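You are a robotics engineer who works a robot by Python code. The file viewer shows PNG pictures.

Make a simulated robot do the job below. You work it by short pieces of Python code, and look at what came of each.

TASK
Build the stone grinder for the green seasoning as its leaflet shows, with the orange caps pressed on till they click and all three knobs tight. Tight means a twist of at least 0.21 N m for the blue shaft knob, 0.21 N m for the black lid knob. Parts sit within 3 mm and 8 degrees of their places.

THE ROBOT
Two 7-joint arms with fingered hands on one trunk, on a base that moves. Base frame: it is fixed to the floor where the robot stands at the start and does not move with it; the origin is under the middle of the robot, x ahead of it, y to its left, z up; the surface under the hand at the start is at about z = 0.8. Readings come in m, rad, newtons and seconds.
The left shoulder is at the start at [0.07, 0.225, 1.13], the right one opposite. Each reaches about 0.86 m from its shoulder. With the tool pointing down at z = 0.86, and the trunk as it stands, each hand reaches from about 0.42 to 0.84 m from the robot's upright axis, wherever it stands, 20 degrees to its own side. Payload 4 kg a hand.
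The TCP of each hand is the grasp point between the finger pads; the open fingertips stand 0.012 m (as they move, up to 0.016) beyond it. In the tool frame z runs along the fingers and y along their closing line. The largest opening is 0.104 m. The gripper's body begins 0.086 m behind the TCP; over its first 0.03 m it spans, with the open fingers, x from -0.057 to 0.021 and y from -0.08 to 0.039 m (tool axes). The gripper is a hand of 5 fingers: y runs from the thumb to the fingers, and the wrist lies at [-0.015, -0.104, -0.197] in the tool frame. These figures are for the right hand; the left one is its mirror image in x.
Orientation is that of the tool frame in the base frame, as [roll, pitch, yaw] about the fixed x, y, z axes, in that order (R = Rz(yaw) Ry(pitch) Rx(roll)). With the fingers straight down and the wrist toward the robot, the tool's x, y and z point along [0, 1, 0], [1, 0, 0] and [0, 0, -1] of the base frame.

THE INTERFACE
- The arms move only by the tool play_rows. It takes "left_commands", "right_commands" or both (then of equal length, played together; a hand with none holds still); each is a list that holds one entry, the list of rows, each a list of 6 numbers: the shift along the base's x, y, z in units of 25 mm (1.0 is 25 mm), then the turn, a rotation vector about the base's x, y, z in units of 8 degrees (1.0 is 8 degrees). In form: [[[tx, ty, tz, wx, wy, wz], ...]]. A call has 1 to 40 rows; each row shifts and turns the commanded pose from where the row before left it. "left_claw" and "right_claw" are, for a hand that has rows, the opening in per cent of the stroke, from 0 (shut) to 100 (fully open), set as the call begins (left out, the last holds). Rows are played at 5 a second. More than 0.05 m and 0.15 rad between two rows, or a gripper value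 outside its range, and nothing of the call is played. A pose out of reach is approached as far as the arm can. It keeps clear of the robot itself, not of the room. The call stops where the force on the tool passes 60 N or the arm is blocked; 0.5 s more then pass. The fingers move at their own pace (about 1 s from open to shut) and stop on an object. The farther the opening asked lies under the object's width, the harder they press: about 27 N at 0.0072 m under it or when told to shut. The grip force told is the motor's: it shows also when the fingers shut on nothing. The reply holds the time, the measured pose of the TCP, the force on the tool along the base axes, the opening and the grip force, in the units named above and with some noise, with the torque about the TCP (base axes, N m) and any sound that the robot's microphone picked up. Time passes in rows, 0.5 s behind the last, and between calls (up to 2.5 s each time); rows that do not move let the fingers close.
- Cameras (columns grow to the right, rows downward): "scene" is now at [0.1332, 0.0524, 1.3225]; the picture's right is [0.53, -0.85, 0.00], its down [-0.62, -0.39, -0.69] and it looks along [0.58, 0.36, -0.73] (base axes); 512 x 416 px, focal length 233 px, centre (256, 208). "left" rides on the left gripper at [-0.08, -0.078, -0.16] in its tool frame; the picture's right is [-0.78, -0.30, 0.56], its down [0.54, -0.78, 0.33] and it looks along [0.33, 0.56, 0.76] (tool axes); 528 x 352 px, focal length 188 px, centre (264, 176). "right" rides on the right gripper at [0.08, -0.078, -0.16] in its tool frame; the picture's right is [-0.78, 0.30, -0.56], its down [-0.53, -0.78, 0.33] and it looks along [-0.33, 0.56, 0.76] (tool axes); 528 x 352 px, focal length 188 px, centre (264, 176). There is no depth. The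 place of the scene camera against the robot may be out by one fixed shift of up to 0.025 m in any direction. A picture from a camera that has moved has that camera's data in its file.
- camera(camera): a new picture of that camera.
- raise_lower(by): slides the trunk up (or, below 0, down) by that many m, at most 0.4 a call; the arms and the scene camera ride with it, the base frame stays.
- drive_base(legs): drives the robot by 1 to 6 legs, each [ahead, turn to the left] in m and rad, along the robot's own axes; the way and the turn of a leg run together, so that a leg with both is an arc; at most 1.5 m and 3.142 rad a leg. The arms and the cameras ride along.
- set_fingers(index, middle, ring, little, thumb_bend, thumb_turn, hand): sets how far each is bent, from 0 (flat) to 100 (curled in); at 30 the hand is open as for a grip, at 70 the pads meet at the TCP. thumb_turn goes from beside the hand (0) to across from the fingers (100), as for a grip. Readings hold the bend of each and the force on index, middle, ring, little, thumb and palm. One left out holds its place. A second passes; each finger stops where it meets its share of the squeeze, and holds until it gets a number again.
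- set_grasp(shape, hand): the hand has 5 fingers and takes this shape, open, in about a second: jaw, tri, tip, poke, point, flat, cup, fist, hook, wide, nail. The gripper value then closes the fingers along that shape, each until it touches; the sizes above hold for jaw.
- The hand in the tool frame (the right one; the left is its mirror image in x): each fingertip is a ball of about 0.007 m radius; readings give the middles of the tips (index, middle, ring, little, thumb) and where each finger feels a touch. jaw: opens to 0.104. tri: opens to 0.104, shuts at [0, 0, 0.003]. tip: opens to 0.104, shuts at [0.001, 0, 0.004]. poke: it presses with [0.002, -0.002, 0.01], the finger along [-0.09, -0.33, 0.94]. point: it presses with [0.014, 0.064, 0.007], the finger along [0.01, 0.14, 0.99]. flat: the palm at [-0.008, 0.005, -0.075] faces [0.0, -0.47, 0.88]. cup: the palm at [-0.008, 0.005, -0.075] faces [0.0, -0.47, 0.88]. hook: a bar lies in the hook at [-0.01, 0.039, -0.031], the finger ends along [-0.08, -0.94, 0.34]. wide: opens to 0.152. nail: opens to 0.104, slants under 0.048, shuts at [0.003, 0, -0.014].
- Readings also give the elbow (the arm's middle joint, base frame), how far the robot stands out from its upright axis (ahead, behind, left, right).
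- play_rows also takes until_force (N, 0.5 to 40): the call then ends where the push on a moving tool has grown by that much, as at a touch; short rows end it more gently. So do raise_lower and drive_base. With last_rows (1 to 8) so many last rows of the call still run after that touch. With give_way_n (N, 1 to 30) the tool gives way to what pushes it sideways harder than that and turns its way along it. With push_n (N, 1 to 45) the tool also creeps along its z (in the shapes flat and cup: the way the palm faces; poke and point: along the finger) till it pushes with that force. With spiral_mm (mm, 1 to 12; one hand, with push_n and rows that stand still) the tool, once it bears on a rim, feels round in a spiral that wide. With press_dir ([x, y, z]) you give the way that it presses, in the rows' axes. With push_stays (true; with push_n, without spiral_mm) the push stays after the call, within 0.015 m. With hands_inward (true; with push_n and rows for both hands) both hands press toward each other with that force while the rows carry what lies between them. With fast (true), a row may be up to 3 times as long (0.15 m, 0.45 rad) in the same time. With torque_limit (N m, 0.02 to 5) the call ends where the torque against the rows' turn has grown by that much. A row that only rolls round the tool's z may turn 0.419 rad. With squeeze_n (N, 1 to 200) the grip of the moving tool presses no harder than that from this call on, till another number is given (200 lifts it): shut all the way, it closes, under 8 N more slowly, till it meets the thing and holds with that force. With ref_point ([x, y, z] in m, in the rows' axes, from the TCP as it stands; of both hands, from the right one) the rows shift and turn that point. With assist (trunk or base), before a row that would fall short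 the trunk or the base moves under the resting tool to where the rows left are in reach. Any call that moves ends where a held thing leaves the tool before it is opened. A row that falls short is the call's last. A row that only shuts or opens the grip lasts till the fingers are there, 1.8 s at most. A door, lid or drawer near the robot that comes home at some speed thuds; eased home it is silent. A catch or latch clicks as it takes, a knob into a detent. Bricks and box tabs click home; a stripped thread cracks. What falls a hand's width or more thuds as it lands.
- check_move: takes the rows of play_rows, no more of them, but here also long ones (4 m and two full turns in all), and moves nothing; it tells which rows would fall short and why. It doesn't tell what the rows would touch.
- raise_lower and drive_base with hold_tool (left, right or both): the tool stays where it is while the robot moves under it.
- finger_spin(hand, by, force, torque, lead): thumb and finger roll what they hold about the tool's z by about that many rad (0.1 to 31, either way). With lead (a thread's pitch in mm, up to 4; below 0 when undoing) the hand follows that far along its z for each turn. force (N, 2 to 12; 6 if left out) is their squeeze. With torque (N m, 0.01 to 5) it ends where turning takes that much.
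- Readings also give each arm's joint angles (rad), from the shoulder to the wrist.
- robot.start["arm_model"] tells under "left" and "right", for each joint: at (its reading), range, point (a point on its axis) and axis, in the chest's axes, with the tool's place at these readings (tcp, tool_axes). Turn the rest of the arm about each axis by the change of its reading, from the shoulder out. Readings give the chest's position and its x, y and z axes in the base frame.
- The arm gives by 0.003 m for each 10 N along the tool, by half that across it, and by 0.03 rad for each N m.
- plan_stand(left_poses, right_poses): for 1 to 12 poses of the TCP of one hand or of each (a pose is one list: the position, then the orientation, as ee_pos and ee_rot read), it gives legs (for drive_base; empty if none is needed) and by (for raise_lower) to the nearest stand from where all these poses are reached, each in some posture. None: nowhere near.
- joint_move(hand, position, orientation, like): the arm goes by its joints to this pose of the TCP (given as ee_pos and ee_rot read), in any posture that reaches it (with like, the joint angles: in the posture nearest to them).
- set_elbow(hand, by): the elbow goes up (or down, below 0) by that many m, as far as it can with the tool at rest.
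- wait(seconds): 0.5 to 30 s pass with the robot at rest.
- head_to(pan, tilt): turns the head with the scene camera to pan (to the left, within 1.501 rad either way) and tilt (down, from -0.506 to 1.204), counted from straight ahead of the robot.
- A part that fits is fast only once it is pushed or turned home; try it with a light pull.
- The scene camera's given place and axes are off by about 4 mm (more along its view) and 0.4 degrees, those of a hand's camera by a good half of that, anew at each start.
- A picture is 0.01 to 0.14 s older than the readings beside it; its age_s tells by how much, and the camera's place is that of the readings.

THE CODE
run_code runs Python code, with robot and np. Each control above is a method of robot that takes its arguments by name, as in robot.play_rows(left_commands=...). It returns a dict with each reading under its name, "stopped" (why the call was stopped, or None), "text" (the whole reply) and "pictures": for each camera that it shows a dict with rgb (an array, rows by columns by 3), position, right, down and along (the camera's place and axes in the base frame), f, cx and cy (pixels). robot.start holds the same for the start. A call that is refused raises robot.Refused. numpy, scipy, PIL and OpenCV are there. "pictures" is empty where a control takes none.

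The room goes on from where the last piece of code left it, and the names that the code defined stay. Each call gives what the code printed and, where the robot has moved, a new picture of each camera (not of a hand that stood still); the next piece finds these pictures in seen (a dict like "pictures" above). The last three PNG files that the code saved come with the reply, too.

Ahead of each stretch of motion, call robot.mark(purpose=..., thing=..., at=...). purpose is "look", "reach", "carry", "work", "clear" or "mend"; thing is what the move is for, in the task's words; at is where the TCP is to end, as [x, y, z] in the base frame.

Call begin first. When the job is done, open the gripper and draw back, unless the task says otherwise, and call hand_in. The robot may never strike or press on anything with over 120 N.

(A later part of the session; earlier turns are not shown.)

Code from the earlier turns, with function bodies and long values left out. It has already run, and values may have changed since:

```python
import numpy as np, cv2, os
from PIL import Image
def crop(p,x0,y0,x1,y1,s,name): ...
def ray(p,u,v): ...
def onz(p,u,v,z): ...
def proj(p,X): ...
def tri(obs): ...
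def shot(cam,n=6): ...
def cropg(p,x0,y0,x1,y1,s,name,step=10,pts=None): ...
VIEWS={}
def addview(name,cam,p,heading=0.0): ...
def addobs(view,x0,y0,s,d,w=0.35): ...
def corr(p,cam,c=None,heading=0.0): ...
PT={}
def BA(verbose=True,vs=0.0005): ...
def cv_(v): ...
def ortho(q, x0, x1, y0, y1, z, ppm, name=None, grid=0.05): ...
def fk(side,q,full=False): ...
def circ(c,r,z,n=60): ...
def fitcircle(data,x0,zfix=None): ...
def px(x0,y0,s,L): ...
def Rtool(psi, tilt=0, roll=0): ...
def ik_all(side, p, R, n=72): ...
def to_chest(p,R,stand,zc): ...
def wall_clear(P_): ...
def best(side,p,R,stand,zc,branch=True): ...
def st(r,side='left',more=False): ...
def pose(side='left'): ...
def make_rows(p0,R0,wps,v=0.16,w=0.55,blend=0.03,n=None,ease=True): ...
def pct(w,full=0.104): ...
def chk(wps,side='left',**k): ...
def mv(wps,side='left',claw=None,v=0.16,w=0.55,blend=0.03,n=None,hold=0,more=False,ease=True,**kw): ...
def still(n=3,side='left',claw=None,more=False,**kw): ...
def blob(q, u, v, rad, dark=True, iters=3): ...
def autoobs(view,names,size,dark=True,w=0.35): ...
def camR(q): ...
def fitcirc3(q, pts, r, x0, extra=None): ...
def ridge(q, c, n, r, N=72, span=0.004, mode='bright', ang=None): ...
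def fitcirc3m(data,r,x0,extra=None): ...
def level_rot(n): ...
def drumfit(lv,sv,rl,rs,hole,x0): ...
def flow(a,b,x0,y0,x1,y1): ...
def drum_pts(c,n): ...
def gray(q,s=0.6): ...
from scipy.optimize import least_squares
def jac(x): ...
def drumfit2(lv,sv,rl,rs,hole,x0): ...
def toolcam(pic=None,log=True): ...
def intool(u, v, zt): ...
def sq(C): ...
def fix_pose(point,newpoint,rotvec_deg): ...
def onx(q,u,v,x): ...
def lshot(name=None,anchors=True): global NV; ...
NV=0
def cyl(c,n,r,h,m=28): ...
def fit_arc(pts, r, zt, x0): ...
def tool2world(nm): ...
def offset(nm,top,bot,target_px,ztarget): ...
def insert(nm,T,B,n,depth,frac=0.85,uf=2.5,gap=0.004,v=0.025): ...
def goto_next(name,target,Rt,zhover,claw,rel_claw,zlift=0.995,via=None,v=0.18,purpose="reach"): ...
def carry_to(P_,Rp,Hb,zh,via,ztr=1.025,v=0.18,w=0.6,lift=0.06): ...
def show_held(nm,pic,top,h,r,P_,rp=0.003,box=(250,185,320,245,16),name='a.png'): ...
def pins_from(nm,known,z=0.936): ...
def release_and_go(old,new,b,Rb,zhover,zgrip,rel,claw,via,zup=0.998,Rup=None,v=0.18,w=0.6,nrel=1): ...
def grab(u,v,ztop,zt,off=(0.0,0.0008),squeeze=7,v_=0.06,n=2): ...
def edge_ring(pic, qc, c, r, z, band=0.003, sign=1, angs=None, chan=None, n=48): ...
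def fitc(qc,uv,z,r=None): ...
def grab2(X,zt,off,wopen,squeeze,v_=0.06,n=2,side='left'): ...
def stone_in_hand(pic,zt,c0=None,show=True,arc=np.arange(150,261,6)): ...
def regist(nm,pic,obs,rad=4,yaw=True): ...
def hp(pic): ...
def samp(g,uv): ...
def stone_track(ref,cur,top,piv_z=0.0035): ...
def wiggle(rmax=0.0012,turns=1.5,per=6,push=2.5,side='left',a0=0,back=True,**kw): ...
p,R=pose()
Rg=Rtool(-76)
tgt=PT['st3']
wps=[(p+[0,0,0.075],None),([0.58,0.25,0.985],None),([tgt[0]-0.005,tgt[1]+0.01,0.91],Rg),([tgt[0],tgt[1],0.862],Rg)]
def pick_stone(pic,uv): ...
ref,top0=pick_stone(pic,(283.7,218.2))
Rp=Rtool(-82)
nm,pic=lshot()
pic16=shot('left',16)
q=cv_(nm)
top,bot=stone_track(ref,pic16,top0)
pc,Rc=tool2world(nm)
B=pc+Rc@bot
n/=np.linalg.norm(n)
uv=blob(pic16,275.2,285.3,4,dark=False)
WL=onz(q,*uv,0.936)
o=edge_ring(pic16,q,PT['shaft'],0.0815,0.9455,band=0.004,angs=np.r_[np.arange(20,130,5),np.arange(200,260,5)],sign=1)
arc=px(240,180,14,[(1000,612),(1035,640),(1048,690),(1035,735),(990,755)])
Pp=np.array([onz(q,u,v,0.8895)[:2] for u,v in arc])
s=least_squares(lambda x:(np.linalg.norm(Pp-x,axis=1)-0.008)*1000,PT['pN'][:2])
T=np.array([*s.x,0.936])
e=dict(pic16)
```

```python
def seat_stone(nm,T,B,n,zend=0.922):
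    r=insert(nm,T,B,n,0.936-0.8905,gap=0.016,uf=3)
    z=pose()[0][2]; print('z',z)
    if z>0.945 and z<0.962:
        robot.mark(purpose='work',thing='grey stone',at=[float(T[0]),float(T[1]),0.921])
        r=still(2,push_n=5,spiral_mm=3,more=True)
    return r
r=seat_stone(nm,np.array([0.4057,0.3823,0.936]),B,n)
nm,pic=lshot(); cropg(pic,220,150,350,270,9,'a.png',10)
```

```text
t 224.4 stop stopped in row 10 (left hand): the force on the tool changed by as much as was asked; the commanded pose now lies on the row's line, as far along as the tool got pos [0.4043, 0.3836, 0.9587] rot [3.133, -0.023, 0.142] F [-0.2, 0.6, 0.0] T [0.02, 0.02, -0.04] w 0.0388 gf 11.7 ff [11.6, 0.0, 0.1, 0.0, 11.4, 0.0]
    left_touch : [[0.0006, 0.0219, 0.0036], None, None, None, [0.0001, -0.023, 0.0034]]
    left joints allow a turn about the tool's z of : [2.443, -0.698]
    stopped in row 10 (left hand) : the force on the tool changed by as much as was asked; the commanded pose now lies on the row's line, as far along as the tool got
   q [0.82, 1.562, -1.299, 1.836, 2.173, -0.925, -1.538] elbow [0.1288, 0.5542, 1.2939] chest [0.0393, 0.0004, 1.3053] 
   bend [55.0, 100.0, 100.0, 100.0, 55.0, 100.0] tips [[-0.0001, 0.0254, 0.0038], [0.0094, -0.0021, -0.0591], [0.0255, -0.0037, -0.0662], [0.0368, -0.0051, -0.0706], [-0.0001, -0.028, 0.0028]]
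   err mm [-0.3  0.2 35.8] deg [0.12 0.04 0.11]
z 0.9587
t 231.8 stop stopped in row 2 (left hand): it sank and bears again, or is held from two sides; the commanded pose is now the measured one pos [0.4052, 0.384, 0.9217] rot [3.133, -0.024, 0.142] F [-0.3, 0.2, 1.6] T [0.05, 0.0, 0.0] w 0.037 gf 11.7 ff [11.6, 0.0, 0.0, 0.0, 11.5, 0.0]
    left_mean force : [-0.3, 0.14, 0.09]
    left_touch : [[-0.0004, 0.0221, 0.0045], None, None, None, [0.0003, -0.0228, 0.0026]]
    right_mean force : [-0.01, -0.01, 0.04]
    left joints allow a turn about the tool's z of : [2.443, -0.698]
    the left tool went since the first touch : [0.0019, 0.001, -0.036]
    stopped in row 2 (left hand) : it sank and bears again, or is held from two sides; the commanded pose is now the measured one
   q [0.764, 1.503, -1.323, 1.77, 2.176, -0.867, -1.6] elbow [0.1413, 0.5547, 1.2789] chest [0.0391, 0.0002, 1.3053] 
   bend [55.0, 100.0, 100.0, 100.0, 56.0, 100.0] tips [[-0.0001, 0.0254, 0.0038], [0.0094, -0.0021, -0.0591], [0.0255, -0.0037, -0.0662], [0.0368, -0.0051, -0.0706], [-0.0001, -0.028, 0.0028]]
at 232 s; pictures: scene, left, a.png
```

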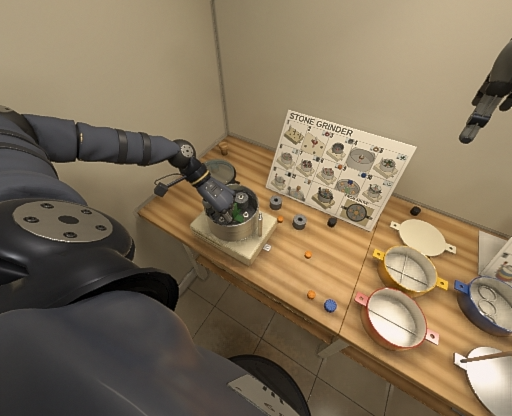

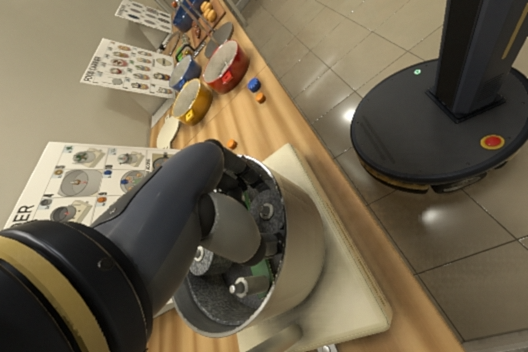

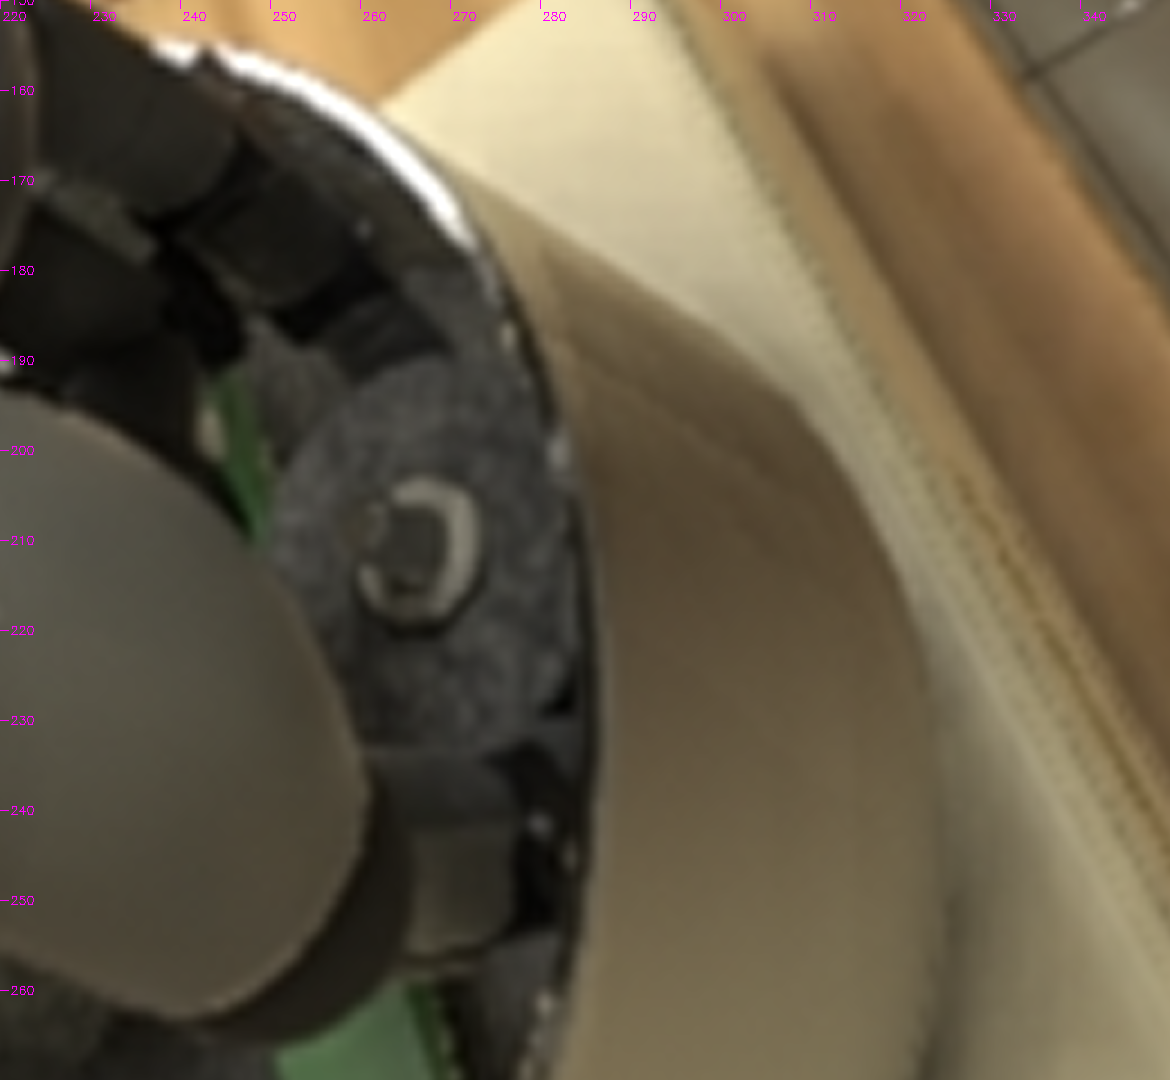

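```python
robot.mark(purpose='clear',thing='grey stone',at=[0.4052,0.384,1.0])
still(2,claw=pct(0.051))
p,R=pose()
robot.mark(purpose='reach',thing='grey stone',at=[0.6212,0.2299,0.8305])
Rg=Rtool(-5)
tgt=PT['st2']
wps=[(p+[0,0,0.082],None),([0.56,0.275,1.0],Rtool(-25)),([tgt[0]-0.005,tgt[1]+0.004,0.91],Rg),([tgt[0],tgt[1],0.862],Rg)]
chk(wps,v=0.16,w=0.7,blend=0.02)
mv(wps,v=0.16,w=0.7,blend=0.02,more=True)
nm,pic=lshot(); print(proj(cv_(nm),PT['st2'][None])); cropg(pic,230,160,350,270,10,'a.png',10)
```

```text
t 233.3 stop None pos [0.4055, 0.3844, 0.92] rot [3.133, -0.024, 0.142] F [1.6, -0.5, -1.2] T [-0.01, 0.06, -0.03] w 0.05 gf 0.1 ff [0.9, 0.0, 0.0, 0.1, 1.4, 0.1]
    left_mean force : [0.52, -0.06, 0.48]
    left_touch : [[-0.011, 0.0449, -0.0269], None, None, None, [-0.0074, -0.047, -0.0279]]
    right_mean force : [-0.12, 0.18, 0.16]
    left joints allow a turn about the tool's z of : [2.443, -0.698]
17 rows; every row is in reach
t 237.4 stop None pos [0.6215, 0.2299, 0.8622] rot [-3.135, -0.001, 1.485] F [0.0, -0.5, -0.3] T [0.0, 0.04, -0.02] w 0.0519 gf 0.1 ff [0.0, 0.0, 0.1, 0.0, 0.0, 0.0]
    left joints allow a turn about the tool's z of : [0.524, -2.618]
   q [0.806, 0.796, -1.244, 1.587, 0.538, -0.881, 0.913] elbow [0.2911, 0.4504, 1.1402] chest [0.0392, 0.0002, 1.3051] 
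   bend [50.0, 93.0, 95.0, 96.0, 51.0, 100.0] tips [[0.0009, 0.0333, 0.0039], [0.009, -0.0034, -0.0467], [0.0236, -0.0072, -0.0559], [0.036, -0.0083, -0.062], [-0.0001, -0.0334, 0.0028]]
   err mm [0.3 0.  0.2] deg [0.09 0.37 0.08]
[[281.1475 216.0763]]
at 237 s; pictures: scene, left, a.png
```

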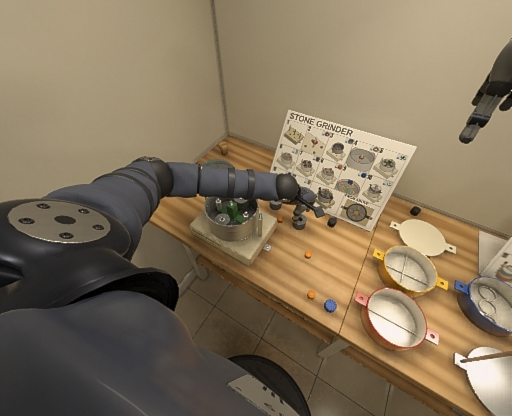

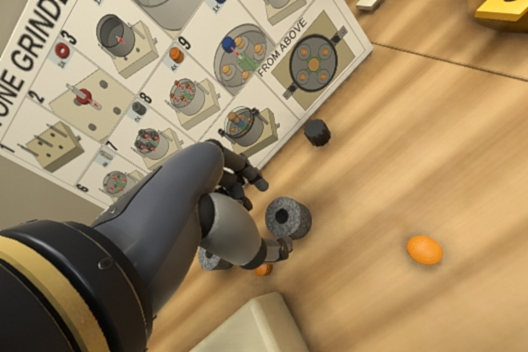

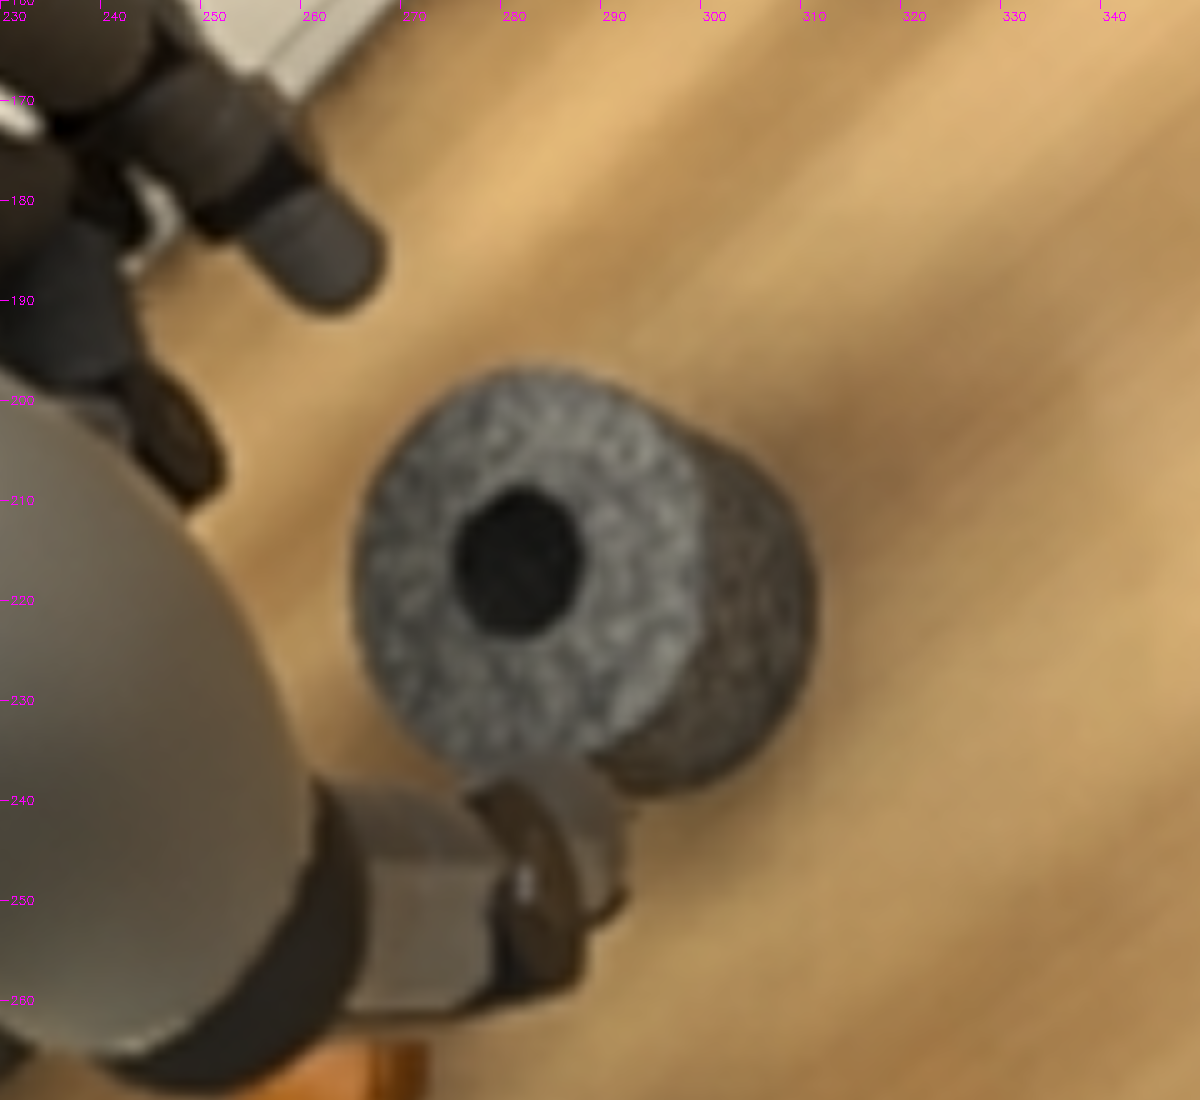

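```python
p16=shot('left',16); cropg(p16,90,0,370,180,5,'b.png',50)
ref,top0=pick_stone(pic,(281.8,216.2))
robot.mark(purpose='carry',thing='grey stone',at=[0.4504,0.4411,0.921])
Rp=Rtool(8)
carry_to(PT['pL'],Rp,[top0[0],top0[1],0.0],0.995,[([0.575,0.30,1.025],None)],v=0.16)
nm,pic=lshot(); 
q=cv_(nm); print(proj(q,np.array([PT[k] for k in ['pF','pL','pN','pR','shaft']])))
cropg(pic,240,180,320,250,14,'a.png',10); cropg(pic,200,120,440,330,5,'c.png',20)
```

```text
stone in tool [0.0002 0.0011 0.0084] 0.23453230742996836
t 238.7 stop None pos [0.6226, 0.2311, 0.8314] rot [-3.135, -0.001, 1.485] F [-0.7, -0.1, 0.0] T [0.01, 0.02, 0.0] w 0.055 gf 0.0 ff [0.1, 0.0, 0.1, 0.0, 0.0, 0.1]
    left joints allow a turn about the tool's z of : [0.524, -2.269]
   q [0.766, 0.754, -1.248, 1.494, 0.499, -0.812, 0.911] elbow [0.2909, 0.4371, 1.1292] chest [0.0392, 0.0002, 1.3051] 
   bend [48.0, 93.0, 95.0, 96.0, 49.0, 100.0] tips [[0.0, 0.0352, 0.004], [0.009, -0.0034, -0.0467], [0.0236, -0.0072, -0.0559], [0.036, -0.0083, -0.062], [-0.0008, -0.0352, 0.0028]]
   err mm [-0.5  0.8  0.9] deg [0. 0. 0.]
t 240.4 stop None pos [0.6226, 0.231, 0.8315] rot [-3.137, -0.001, 1.484] F [-0.3, 0.7, 0.4] T [0.01, -0.04, -0.02] w 0.0381 gf 12.4 ff [11.2, 0.0, 0.0, 0.0, 11.3, 0.0]
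    left_mean force : [-0.12, 0.03, 0.04]
    left_touch : [[0.0006, 0.0211, 0.004], None, None, None, [0.0001, -0.0232, 0.0031]]
    right_mean force : [0.17, 0.02, -0.09]
    left joints allow a turn about the tool's z of : [0.524, -2.269]
   q [0.766, 0.754, -1.248, 1.496, 0.497, -0.812, 0.913] elbow [0.2909, 0.4371, 1.1292] chest [0.0394, 0.0002, 1.3051] 
   bend [55.0, 98.0, 100.0, 100.0, 55.0, 100.0] tips [[0.0, 0.0251, 0.0041], [0.0089, -0.0046, -0.0551], [0.0259, -0.007, -0.0621], [0.036, -0.0075, -0.0676], [0.0002, -0.028, 0.0029]]
hole [-0.0009 -0.0005  0.0085] 0.32
ZT -0.0010000000000000009
16 rows; every row is in reach
t 244.1 stop None pos [0.4512, 0.4422, 0.9956] rot [3.138, 0.0, 1.713] F [-0.7, 0.5, -2.1] T [-0.04, 0.03, -0.04] w 0.0388 gf 12.1 ff [11.0, 0.1, 0.0, 0.1, 10.9, 0.0]
    left_touch : [[0.0004, 0.0209, 0.0029], None, None, None, [-0.0013, -0.0232, 0.0041]]
    left joints allow a turn about the tool's z of : [0.175, -2.269]
   q [0.735, 1.724, -1.225, 2.152, 0.761, -0.656, 1.052] elbow [0.0924, 0.5546, 1.3372] chest [0.0392, 0.0004, 1.3055] 
   bend [55.0, 100.0, 100.0, 100.0, 55.0, 100.0] tips [[0.0, 0.0251, 0.0041], [0.009, -0.0023, -0.059], [0.0251, -0.0037, -0.0651], [0.0369, -0.0057, -0.0709], [-0.0008, -0.0275, 0.0029]]
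   err mm [0.4 0.2 0.6] deg [ 0.03 -0.2   0.15]
[[311.1943 166.6892]
 [293.5132 221.0988]
 [357.7199 245.3693]
 [375.7055 175.791 ]
 [326.611  195.4139]]
at 244 s; pictures: scene, left, b.png, a.png, c.png
```

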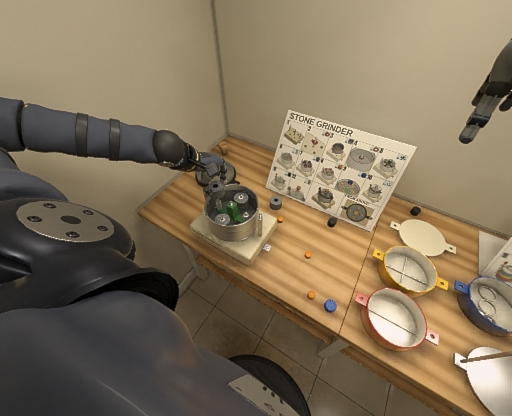

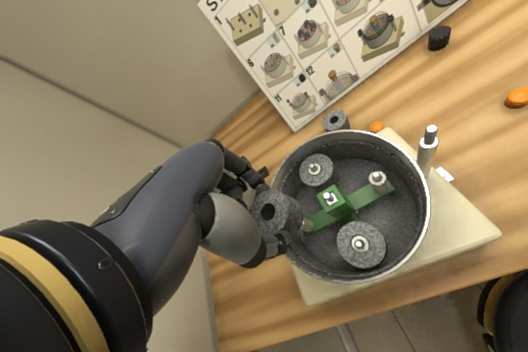

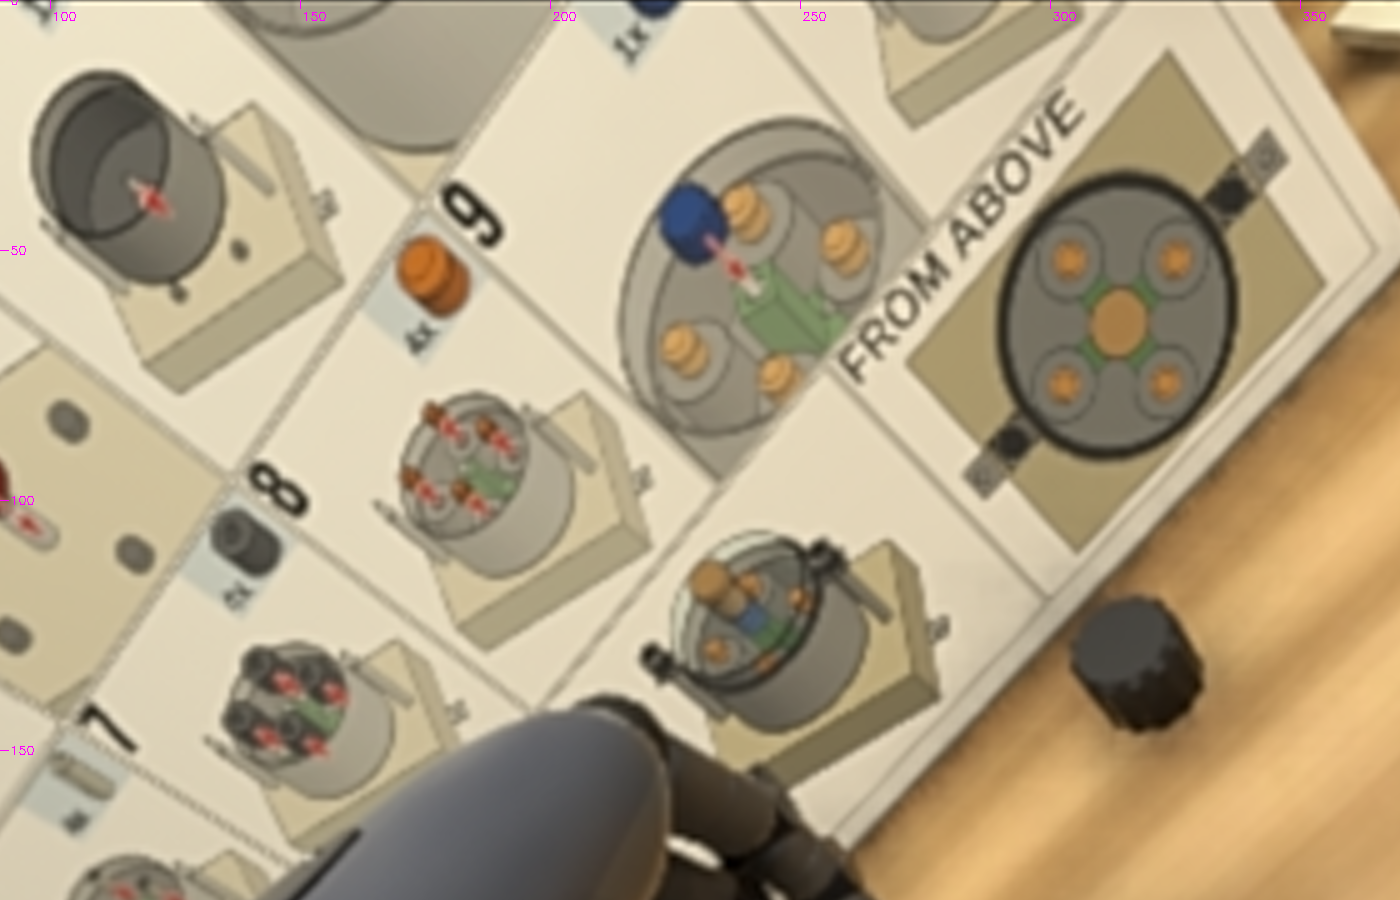

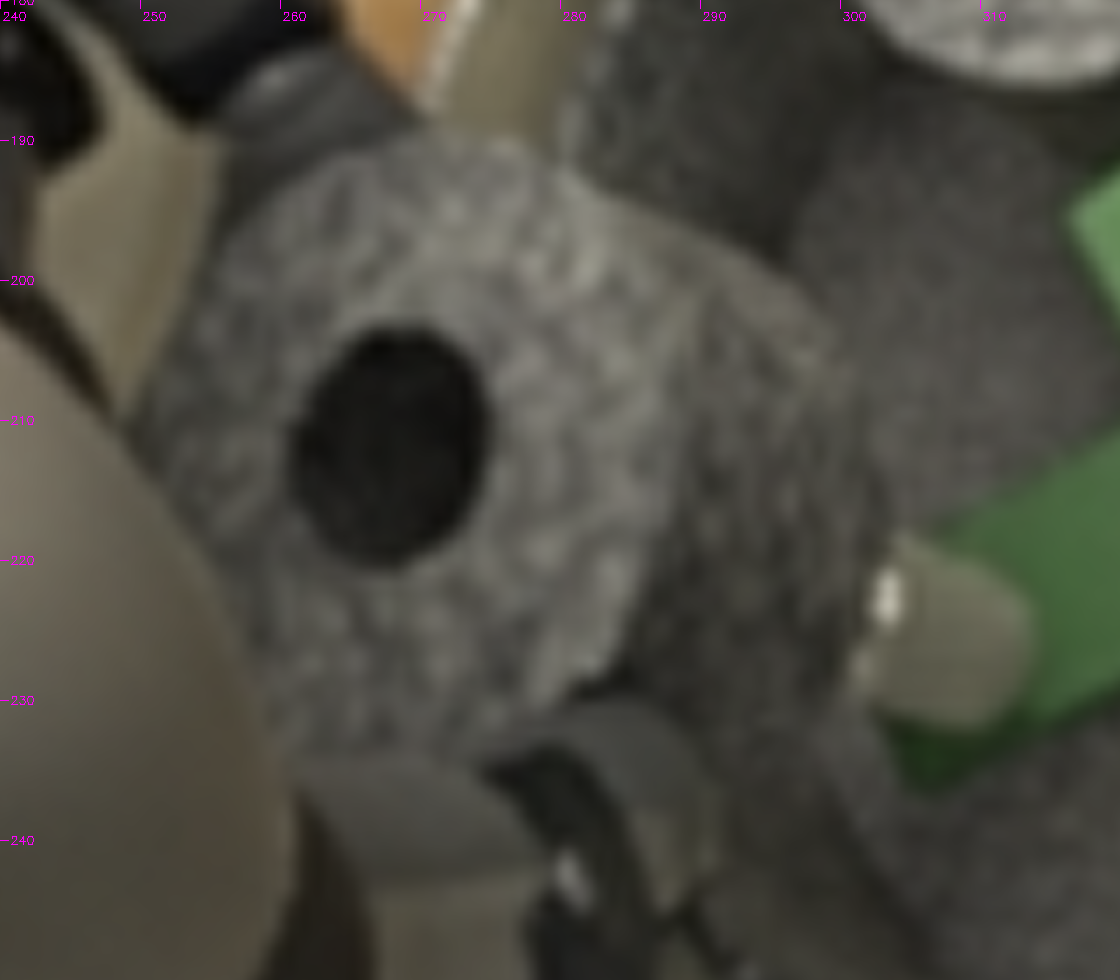

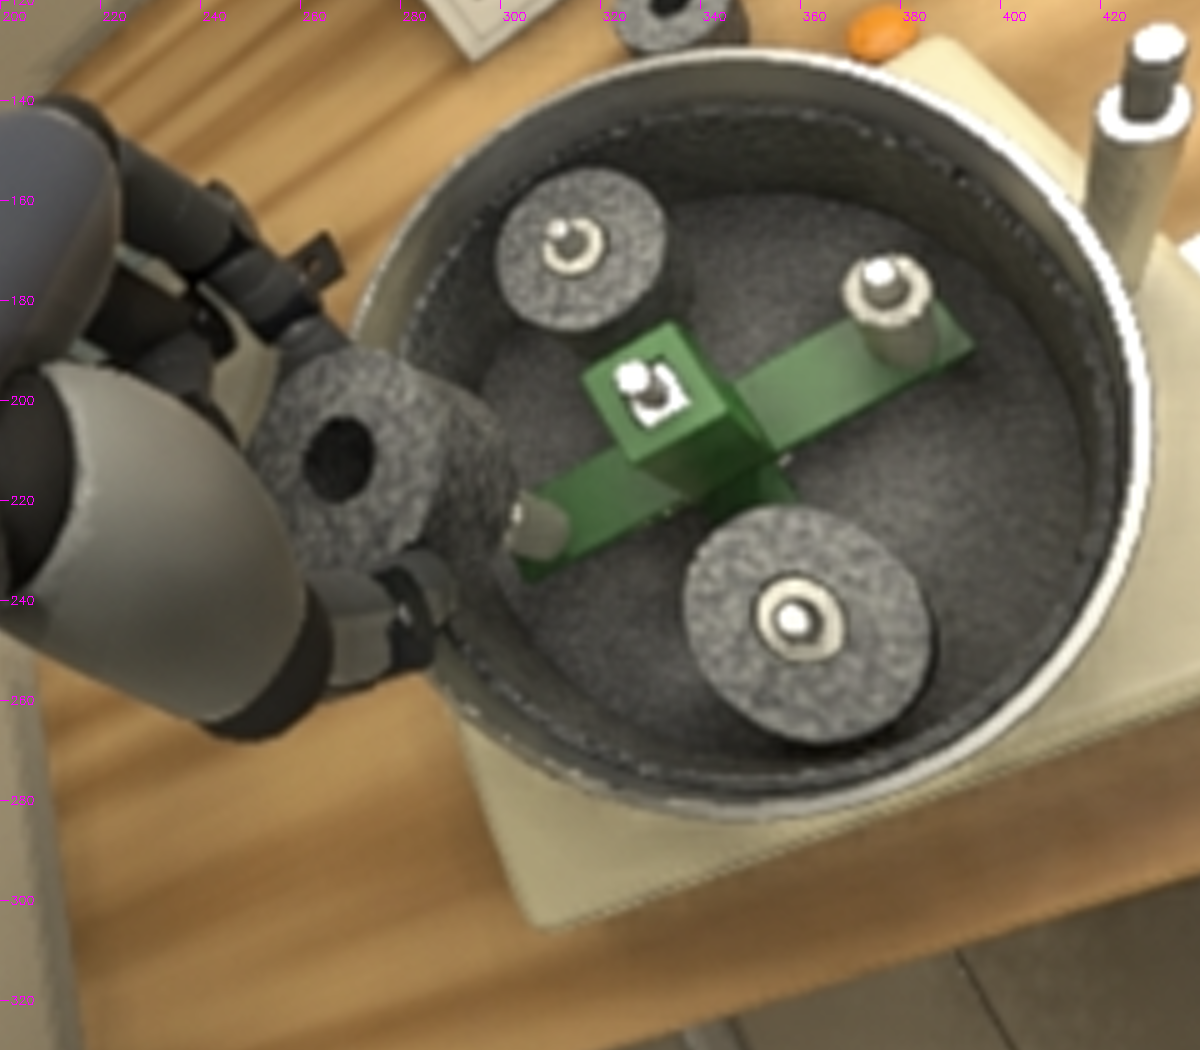

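```python
pic16=shot('left',16); q=cv_(nm)
f=regist(nm,pic16,{'pF':(311.7,166),'pN':(358.6,244),'pR':(375.8,174.6),'shaft':(326.6,195.4)})
top,bot=stone_track(ref,pic16,top0)
pc,Rc=tool2world(nm); T=f(PT['pL']); B=pc+Rc@bot; n=Rc@(top-bot); n/=np.linalg.norm(n); print(T,B,(T-B)*1000,np.degrees(n[:2]))
e=dict(pic16); e['rgb']=np.clip(pic16['rgb'].astype(float)*2,0,255).astype(np.uint8)
cropg(e,270,200,330,250,20,'a.png',10,pts=np.vstack([proj(toolcam(),cyl(top,bot-top,0.0228,0.0325,60)),proj(q,cyl(np.array([T[0],T[1],0.8895]),[0,0,1],0.008,0.035))]))
v3=VIEWS['L%d'%(NV-3)]['p']; v2=VIEWS['L%d'%(NV-1)]['p']
for k in range(NV-8,NV+1): print(k,VIEWS['L%d'%k]['p']['position'])
```

```text
pF [311.7 165.8] [ 0.9 -1. ]
   pN [358.6 243.9] [ 1.1 -1.3]
   pR [375.9 174.4] [ 1.3 -0.8]
   shaft [326.6 195.4] [0. 0.]
  yaw 0.31 scale 0.9997 res [-0.2  0.5 -0.3  0.2 -0.3  0.   0.8 -0.8]
shift mm [-0.25 -0.19 -0.34] rot deg [ 1.2 -1.2 -1.1] corr 0.82
[0.4509 0.4403 0.9361] [0.4496 0.439  0.9636] [  1.2778   1.3484 -27.5331] [0.8206 1.2744]
17 [0.4146 0.4579 1.1509]
18 [0.4104 0.4611 1.1128]
19 [0.4104 0.4613 1.1137]
20 [0.4109 0.4599 1.077 ]
21 [0.5411 0.1853 1.0204]
22 [0.3147 0.4439 1.1536]
23 [0.3106 0.4504 1.0776]
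24 [0.5362 0.1537 1.0218]
25 [0.3845 0.3485 1.1535]
at 244 s; pictures: a.png
```

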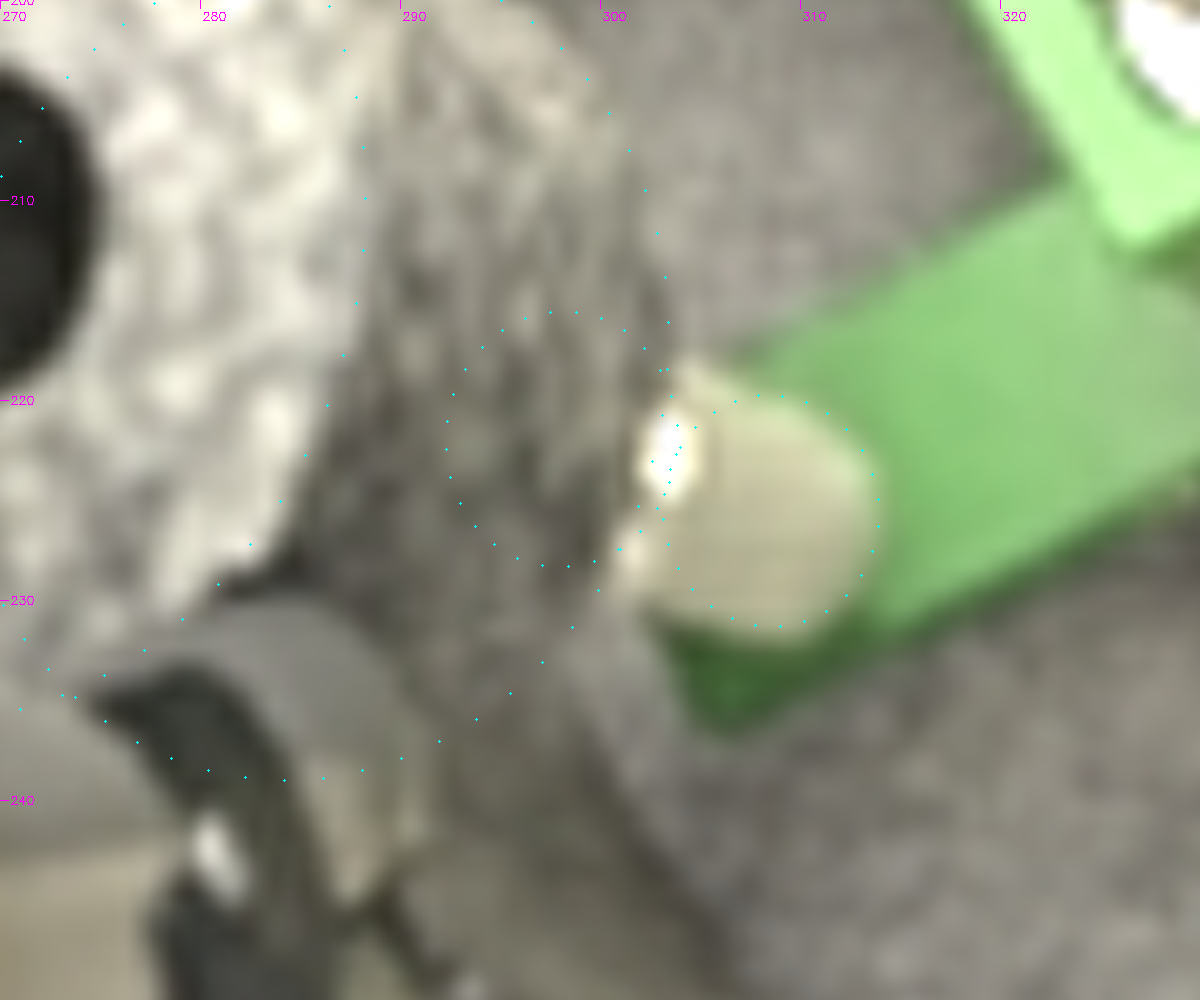

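```python
r=seat_stone(nm,np.array([0.4501,0.4408,0.936]),B,n)
nm,pic=lshot(); cropg(pic,220,150,350,270,9,'a.png',10)
a=cropg(VIEWS['L21']['p'],465,70,525,120,12,None,10); b=cropg(VIEWS['L24']['p'],395,225,455,275,12,None,10)
c=cropg(VIEWS['L21']['p'],365,185,425,235,12,None,10); d=cropg(VIEWS['L16']['p'],435,295,495,345,12,None,10)
Image.fromarray(np.vstack([np.hstack([a,b]),np.hstack([c,d])])).save('b.png')
```

```text
t 247.5 stop None pos [0.4516, 0.4433, 0.9212] rot [3.129, -0.019, 1.711] F [0.3, 0.0, 0.9] T [-0.01, 0.05, -0.04] w 0.0389 gf 12.2 ff [11.4, 0.0, 0.1, 0.0, 11.2, 0.1]
    left_touch : [[0.0001, 0.0217, 0.0044], None, None, None, [-0.0015, -0.0234, 0.0035]]
    left joints allow a turn about the tool's z of : [0.175, -2.269]
   q [0.658, 1.595, -1.34, 2.042, 0.431, -0.592, 1.29] elbow [0.1197, 0.5566, 1.2997] chest [0.0394, 0.0004, 1.3055] 
   bend [55.0, 100.0, 100.0, 100.0, 55.0, 100.0] tips [[0.0, 0.0251, 0.0041], [0.009, -0.0023, -0.059], [0.0251, -0.0037, -0.0651], [0.0369, -0.0057, -0.0709], [-0.0008, -0.0275, 0.0029]]
   err mm [ 0.3 -0.1 -1.3] deg [ 0.07  0.34 -0.12]
z 0.9212
at 247 s; pictures: scene, left, a.png, b.png
```

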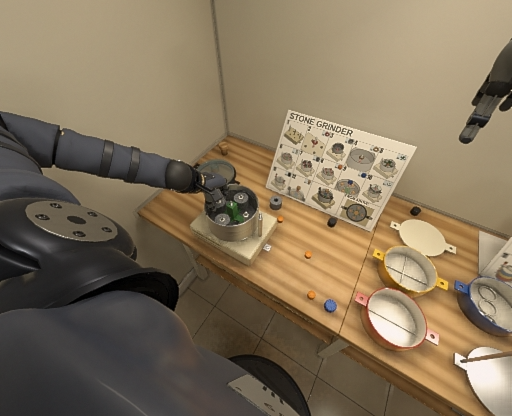

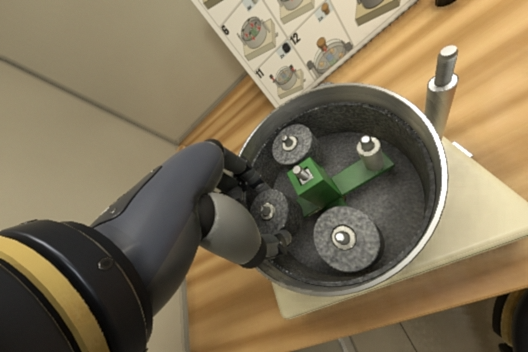

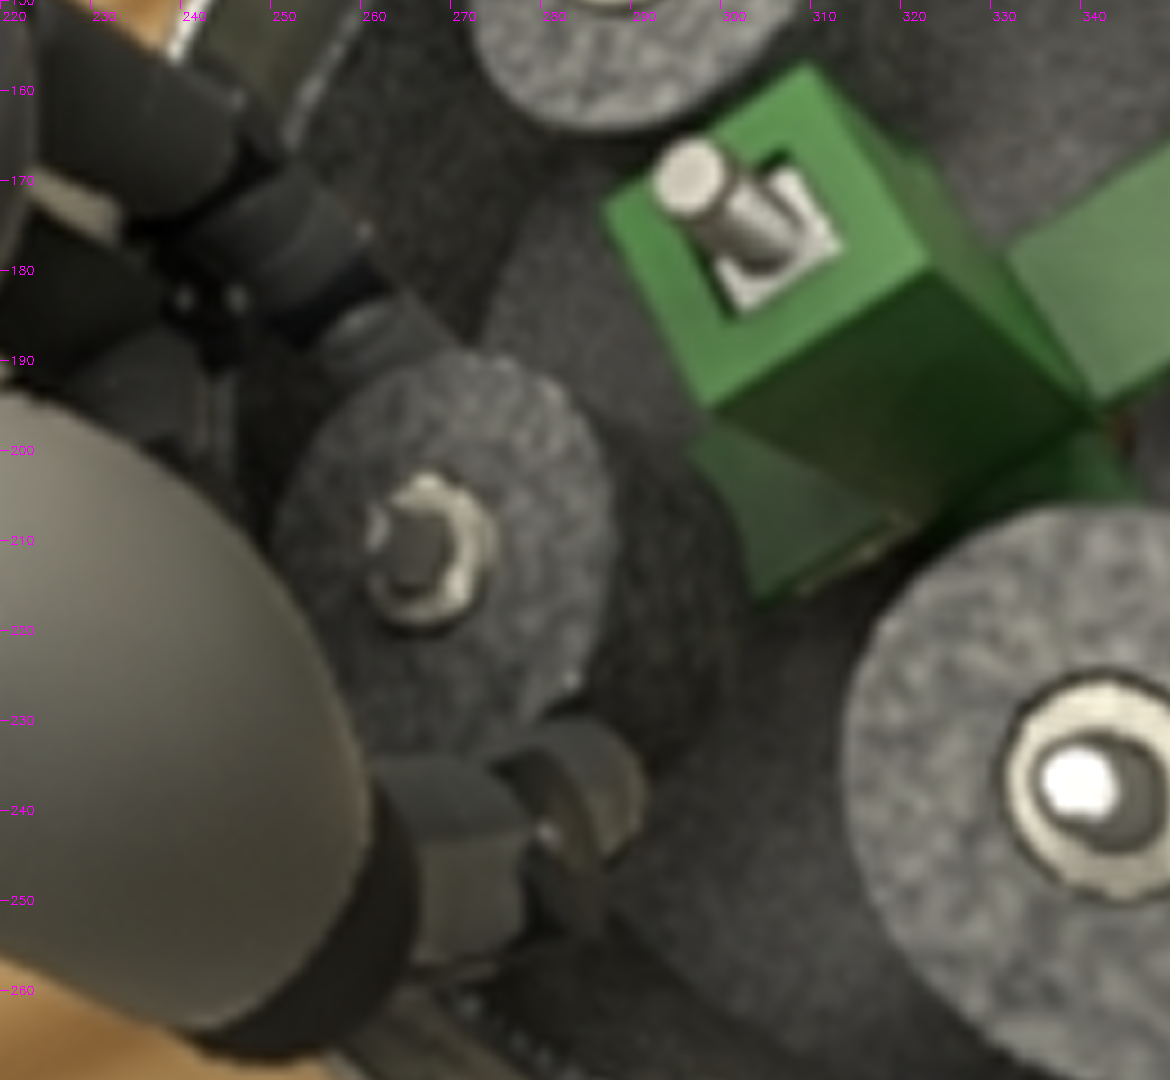

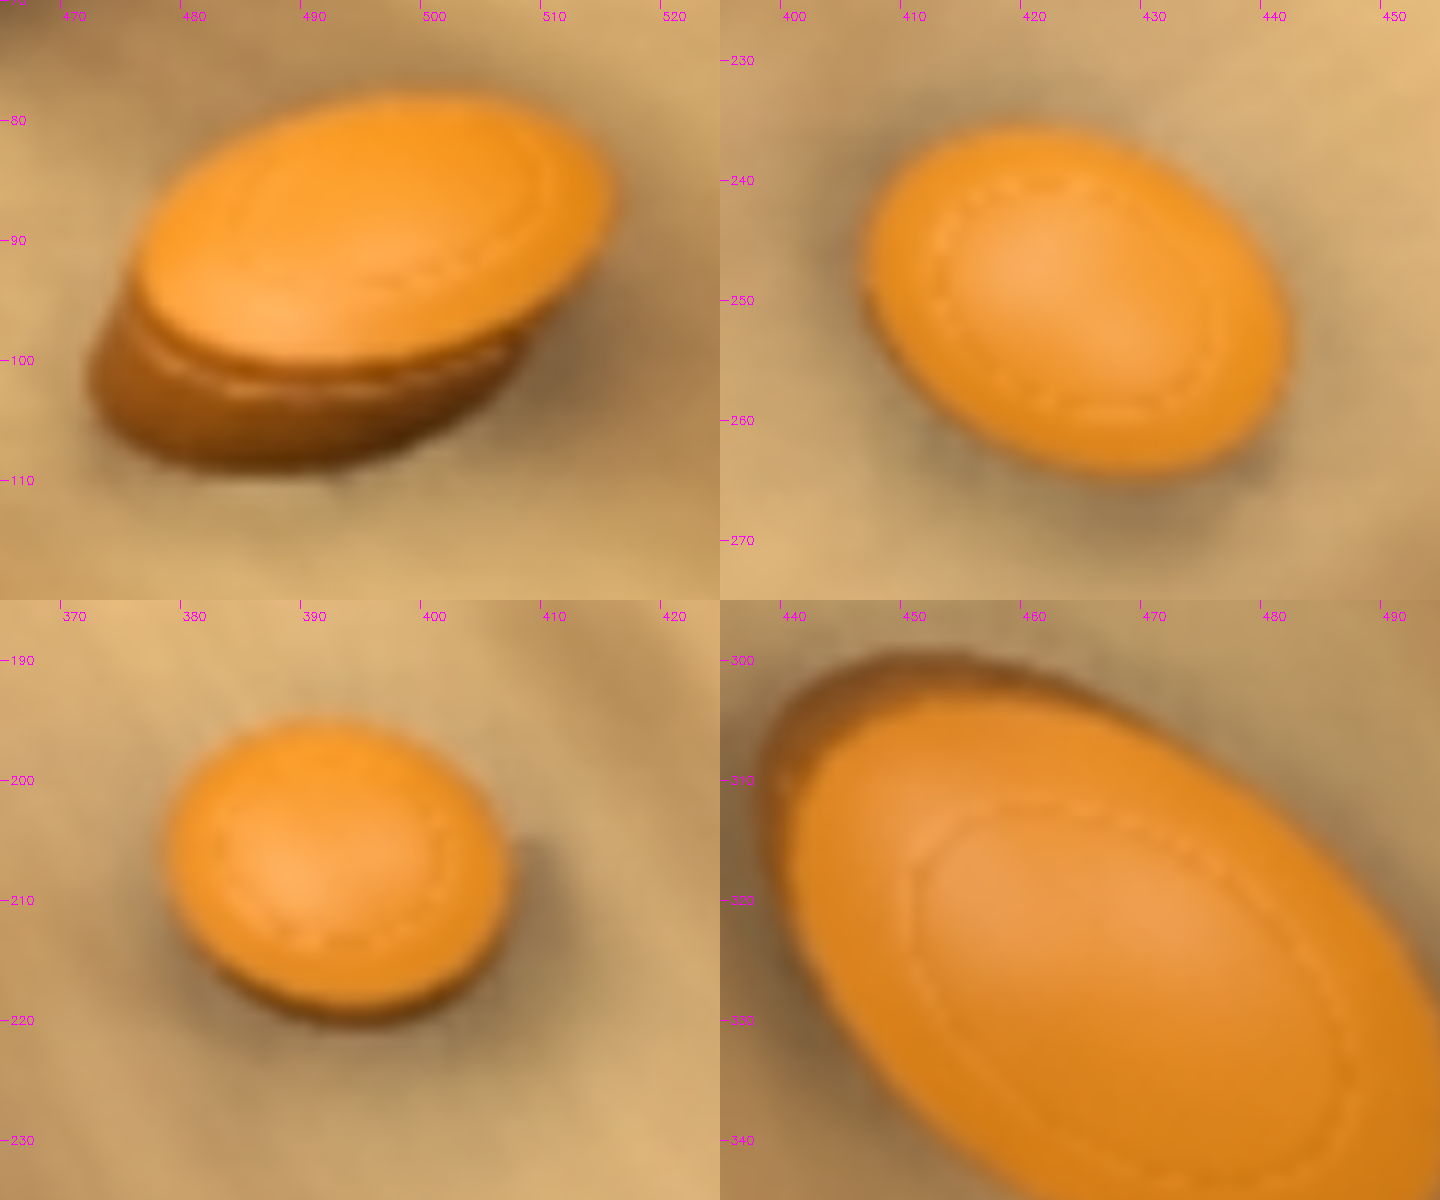

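```python
robot.mark(purpose='clear',thing='grey stone',at=[0.4516,0.4433,0.995])
still(2,claw=pct(0.050))
p,R=pose()
robot.mark(purpose='reach',thing='grey stone',at=[0.6389,0.3469,0.8305])
Rg=Rtool(5)
tgt=PT['st1']
wps=[(p+[0,0,0.076],None),([0.615,0.36,0.99],Rg),([tgt[0],tgt[1],0.92],Rg),([tgt[0],tgt[1],0.862],Rg)]
chk(wps,v=0.16,w=0.7,blend=0.02)
mv(wps,v=0.16,w=0.7,blend=0.02,more=True)
nm,pic=lshot(); print(proj(cv_(nm),PT['st1'][None])); cropg(pic,230,160,350,270,10,'a.png',10)
```

```text
t 249.0 stop None pos [0.4511, 0.4431, 0.9215] rot [3.129, -0.019, 1.711] F [0.0, -2.1, 0.4] T [0.0, -0.03, 0.02] w 0.05 gf 0.1 ff [0.1, 0.3, 0.1, 0.1, 0.0, 0.0]
    left_mean force : [0.13, 0.07, 0.08]
    left_touch : [None, [0.019, 0.0343, -0.0258], None, None, None]
    right_mean force : [-0.12, -0.07, -0.07]
    left joints allow a turn about the tool's z of : [0.175, -2.269]
15 rows; every row is in reach
t 252.4 stop None pos [0.6401, 0.3461, 0.8613] rot [3.136, 0.003, 1.663] F [-0.2, 0.7, 0.6] T [-0.01, 0.0, -0.01] w 0.05 gf 0.0 ff [0.1, 0.0, 0.1, 0.1, 0.0, 0.0]
    left joints allow a turn about the tool's z of : [0.349, -2.094]
   q [0.815, 0.927, -1.229, 1.443, 0.642, -0.749, 0.897] elbow [0.269, 0.4785, 1.1648] chest [0.0398, -0.0006, 1.3074] 
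   bend [51.0, 93.0, 95.0, 96.0, 50.0, 100.0] tips [[0.0002, 0.0312, 0.0039], [0.0093, -0.0037, -0.0474], [0.0254, -0.0066, -0.0559], [0.0366, -0.0076, -0.0619], [0.0007, -0.0324, 0.0036]]
   err mm [ 1.2 -0.8 -0.7] deg [-0.14 -0.33  0.28]
[[280.8235 217.9599]]
at 252 s; pictures: scene, left, a.png
```

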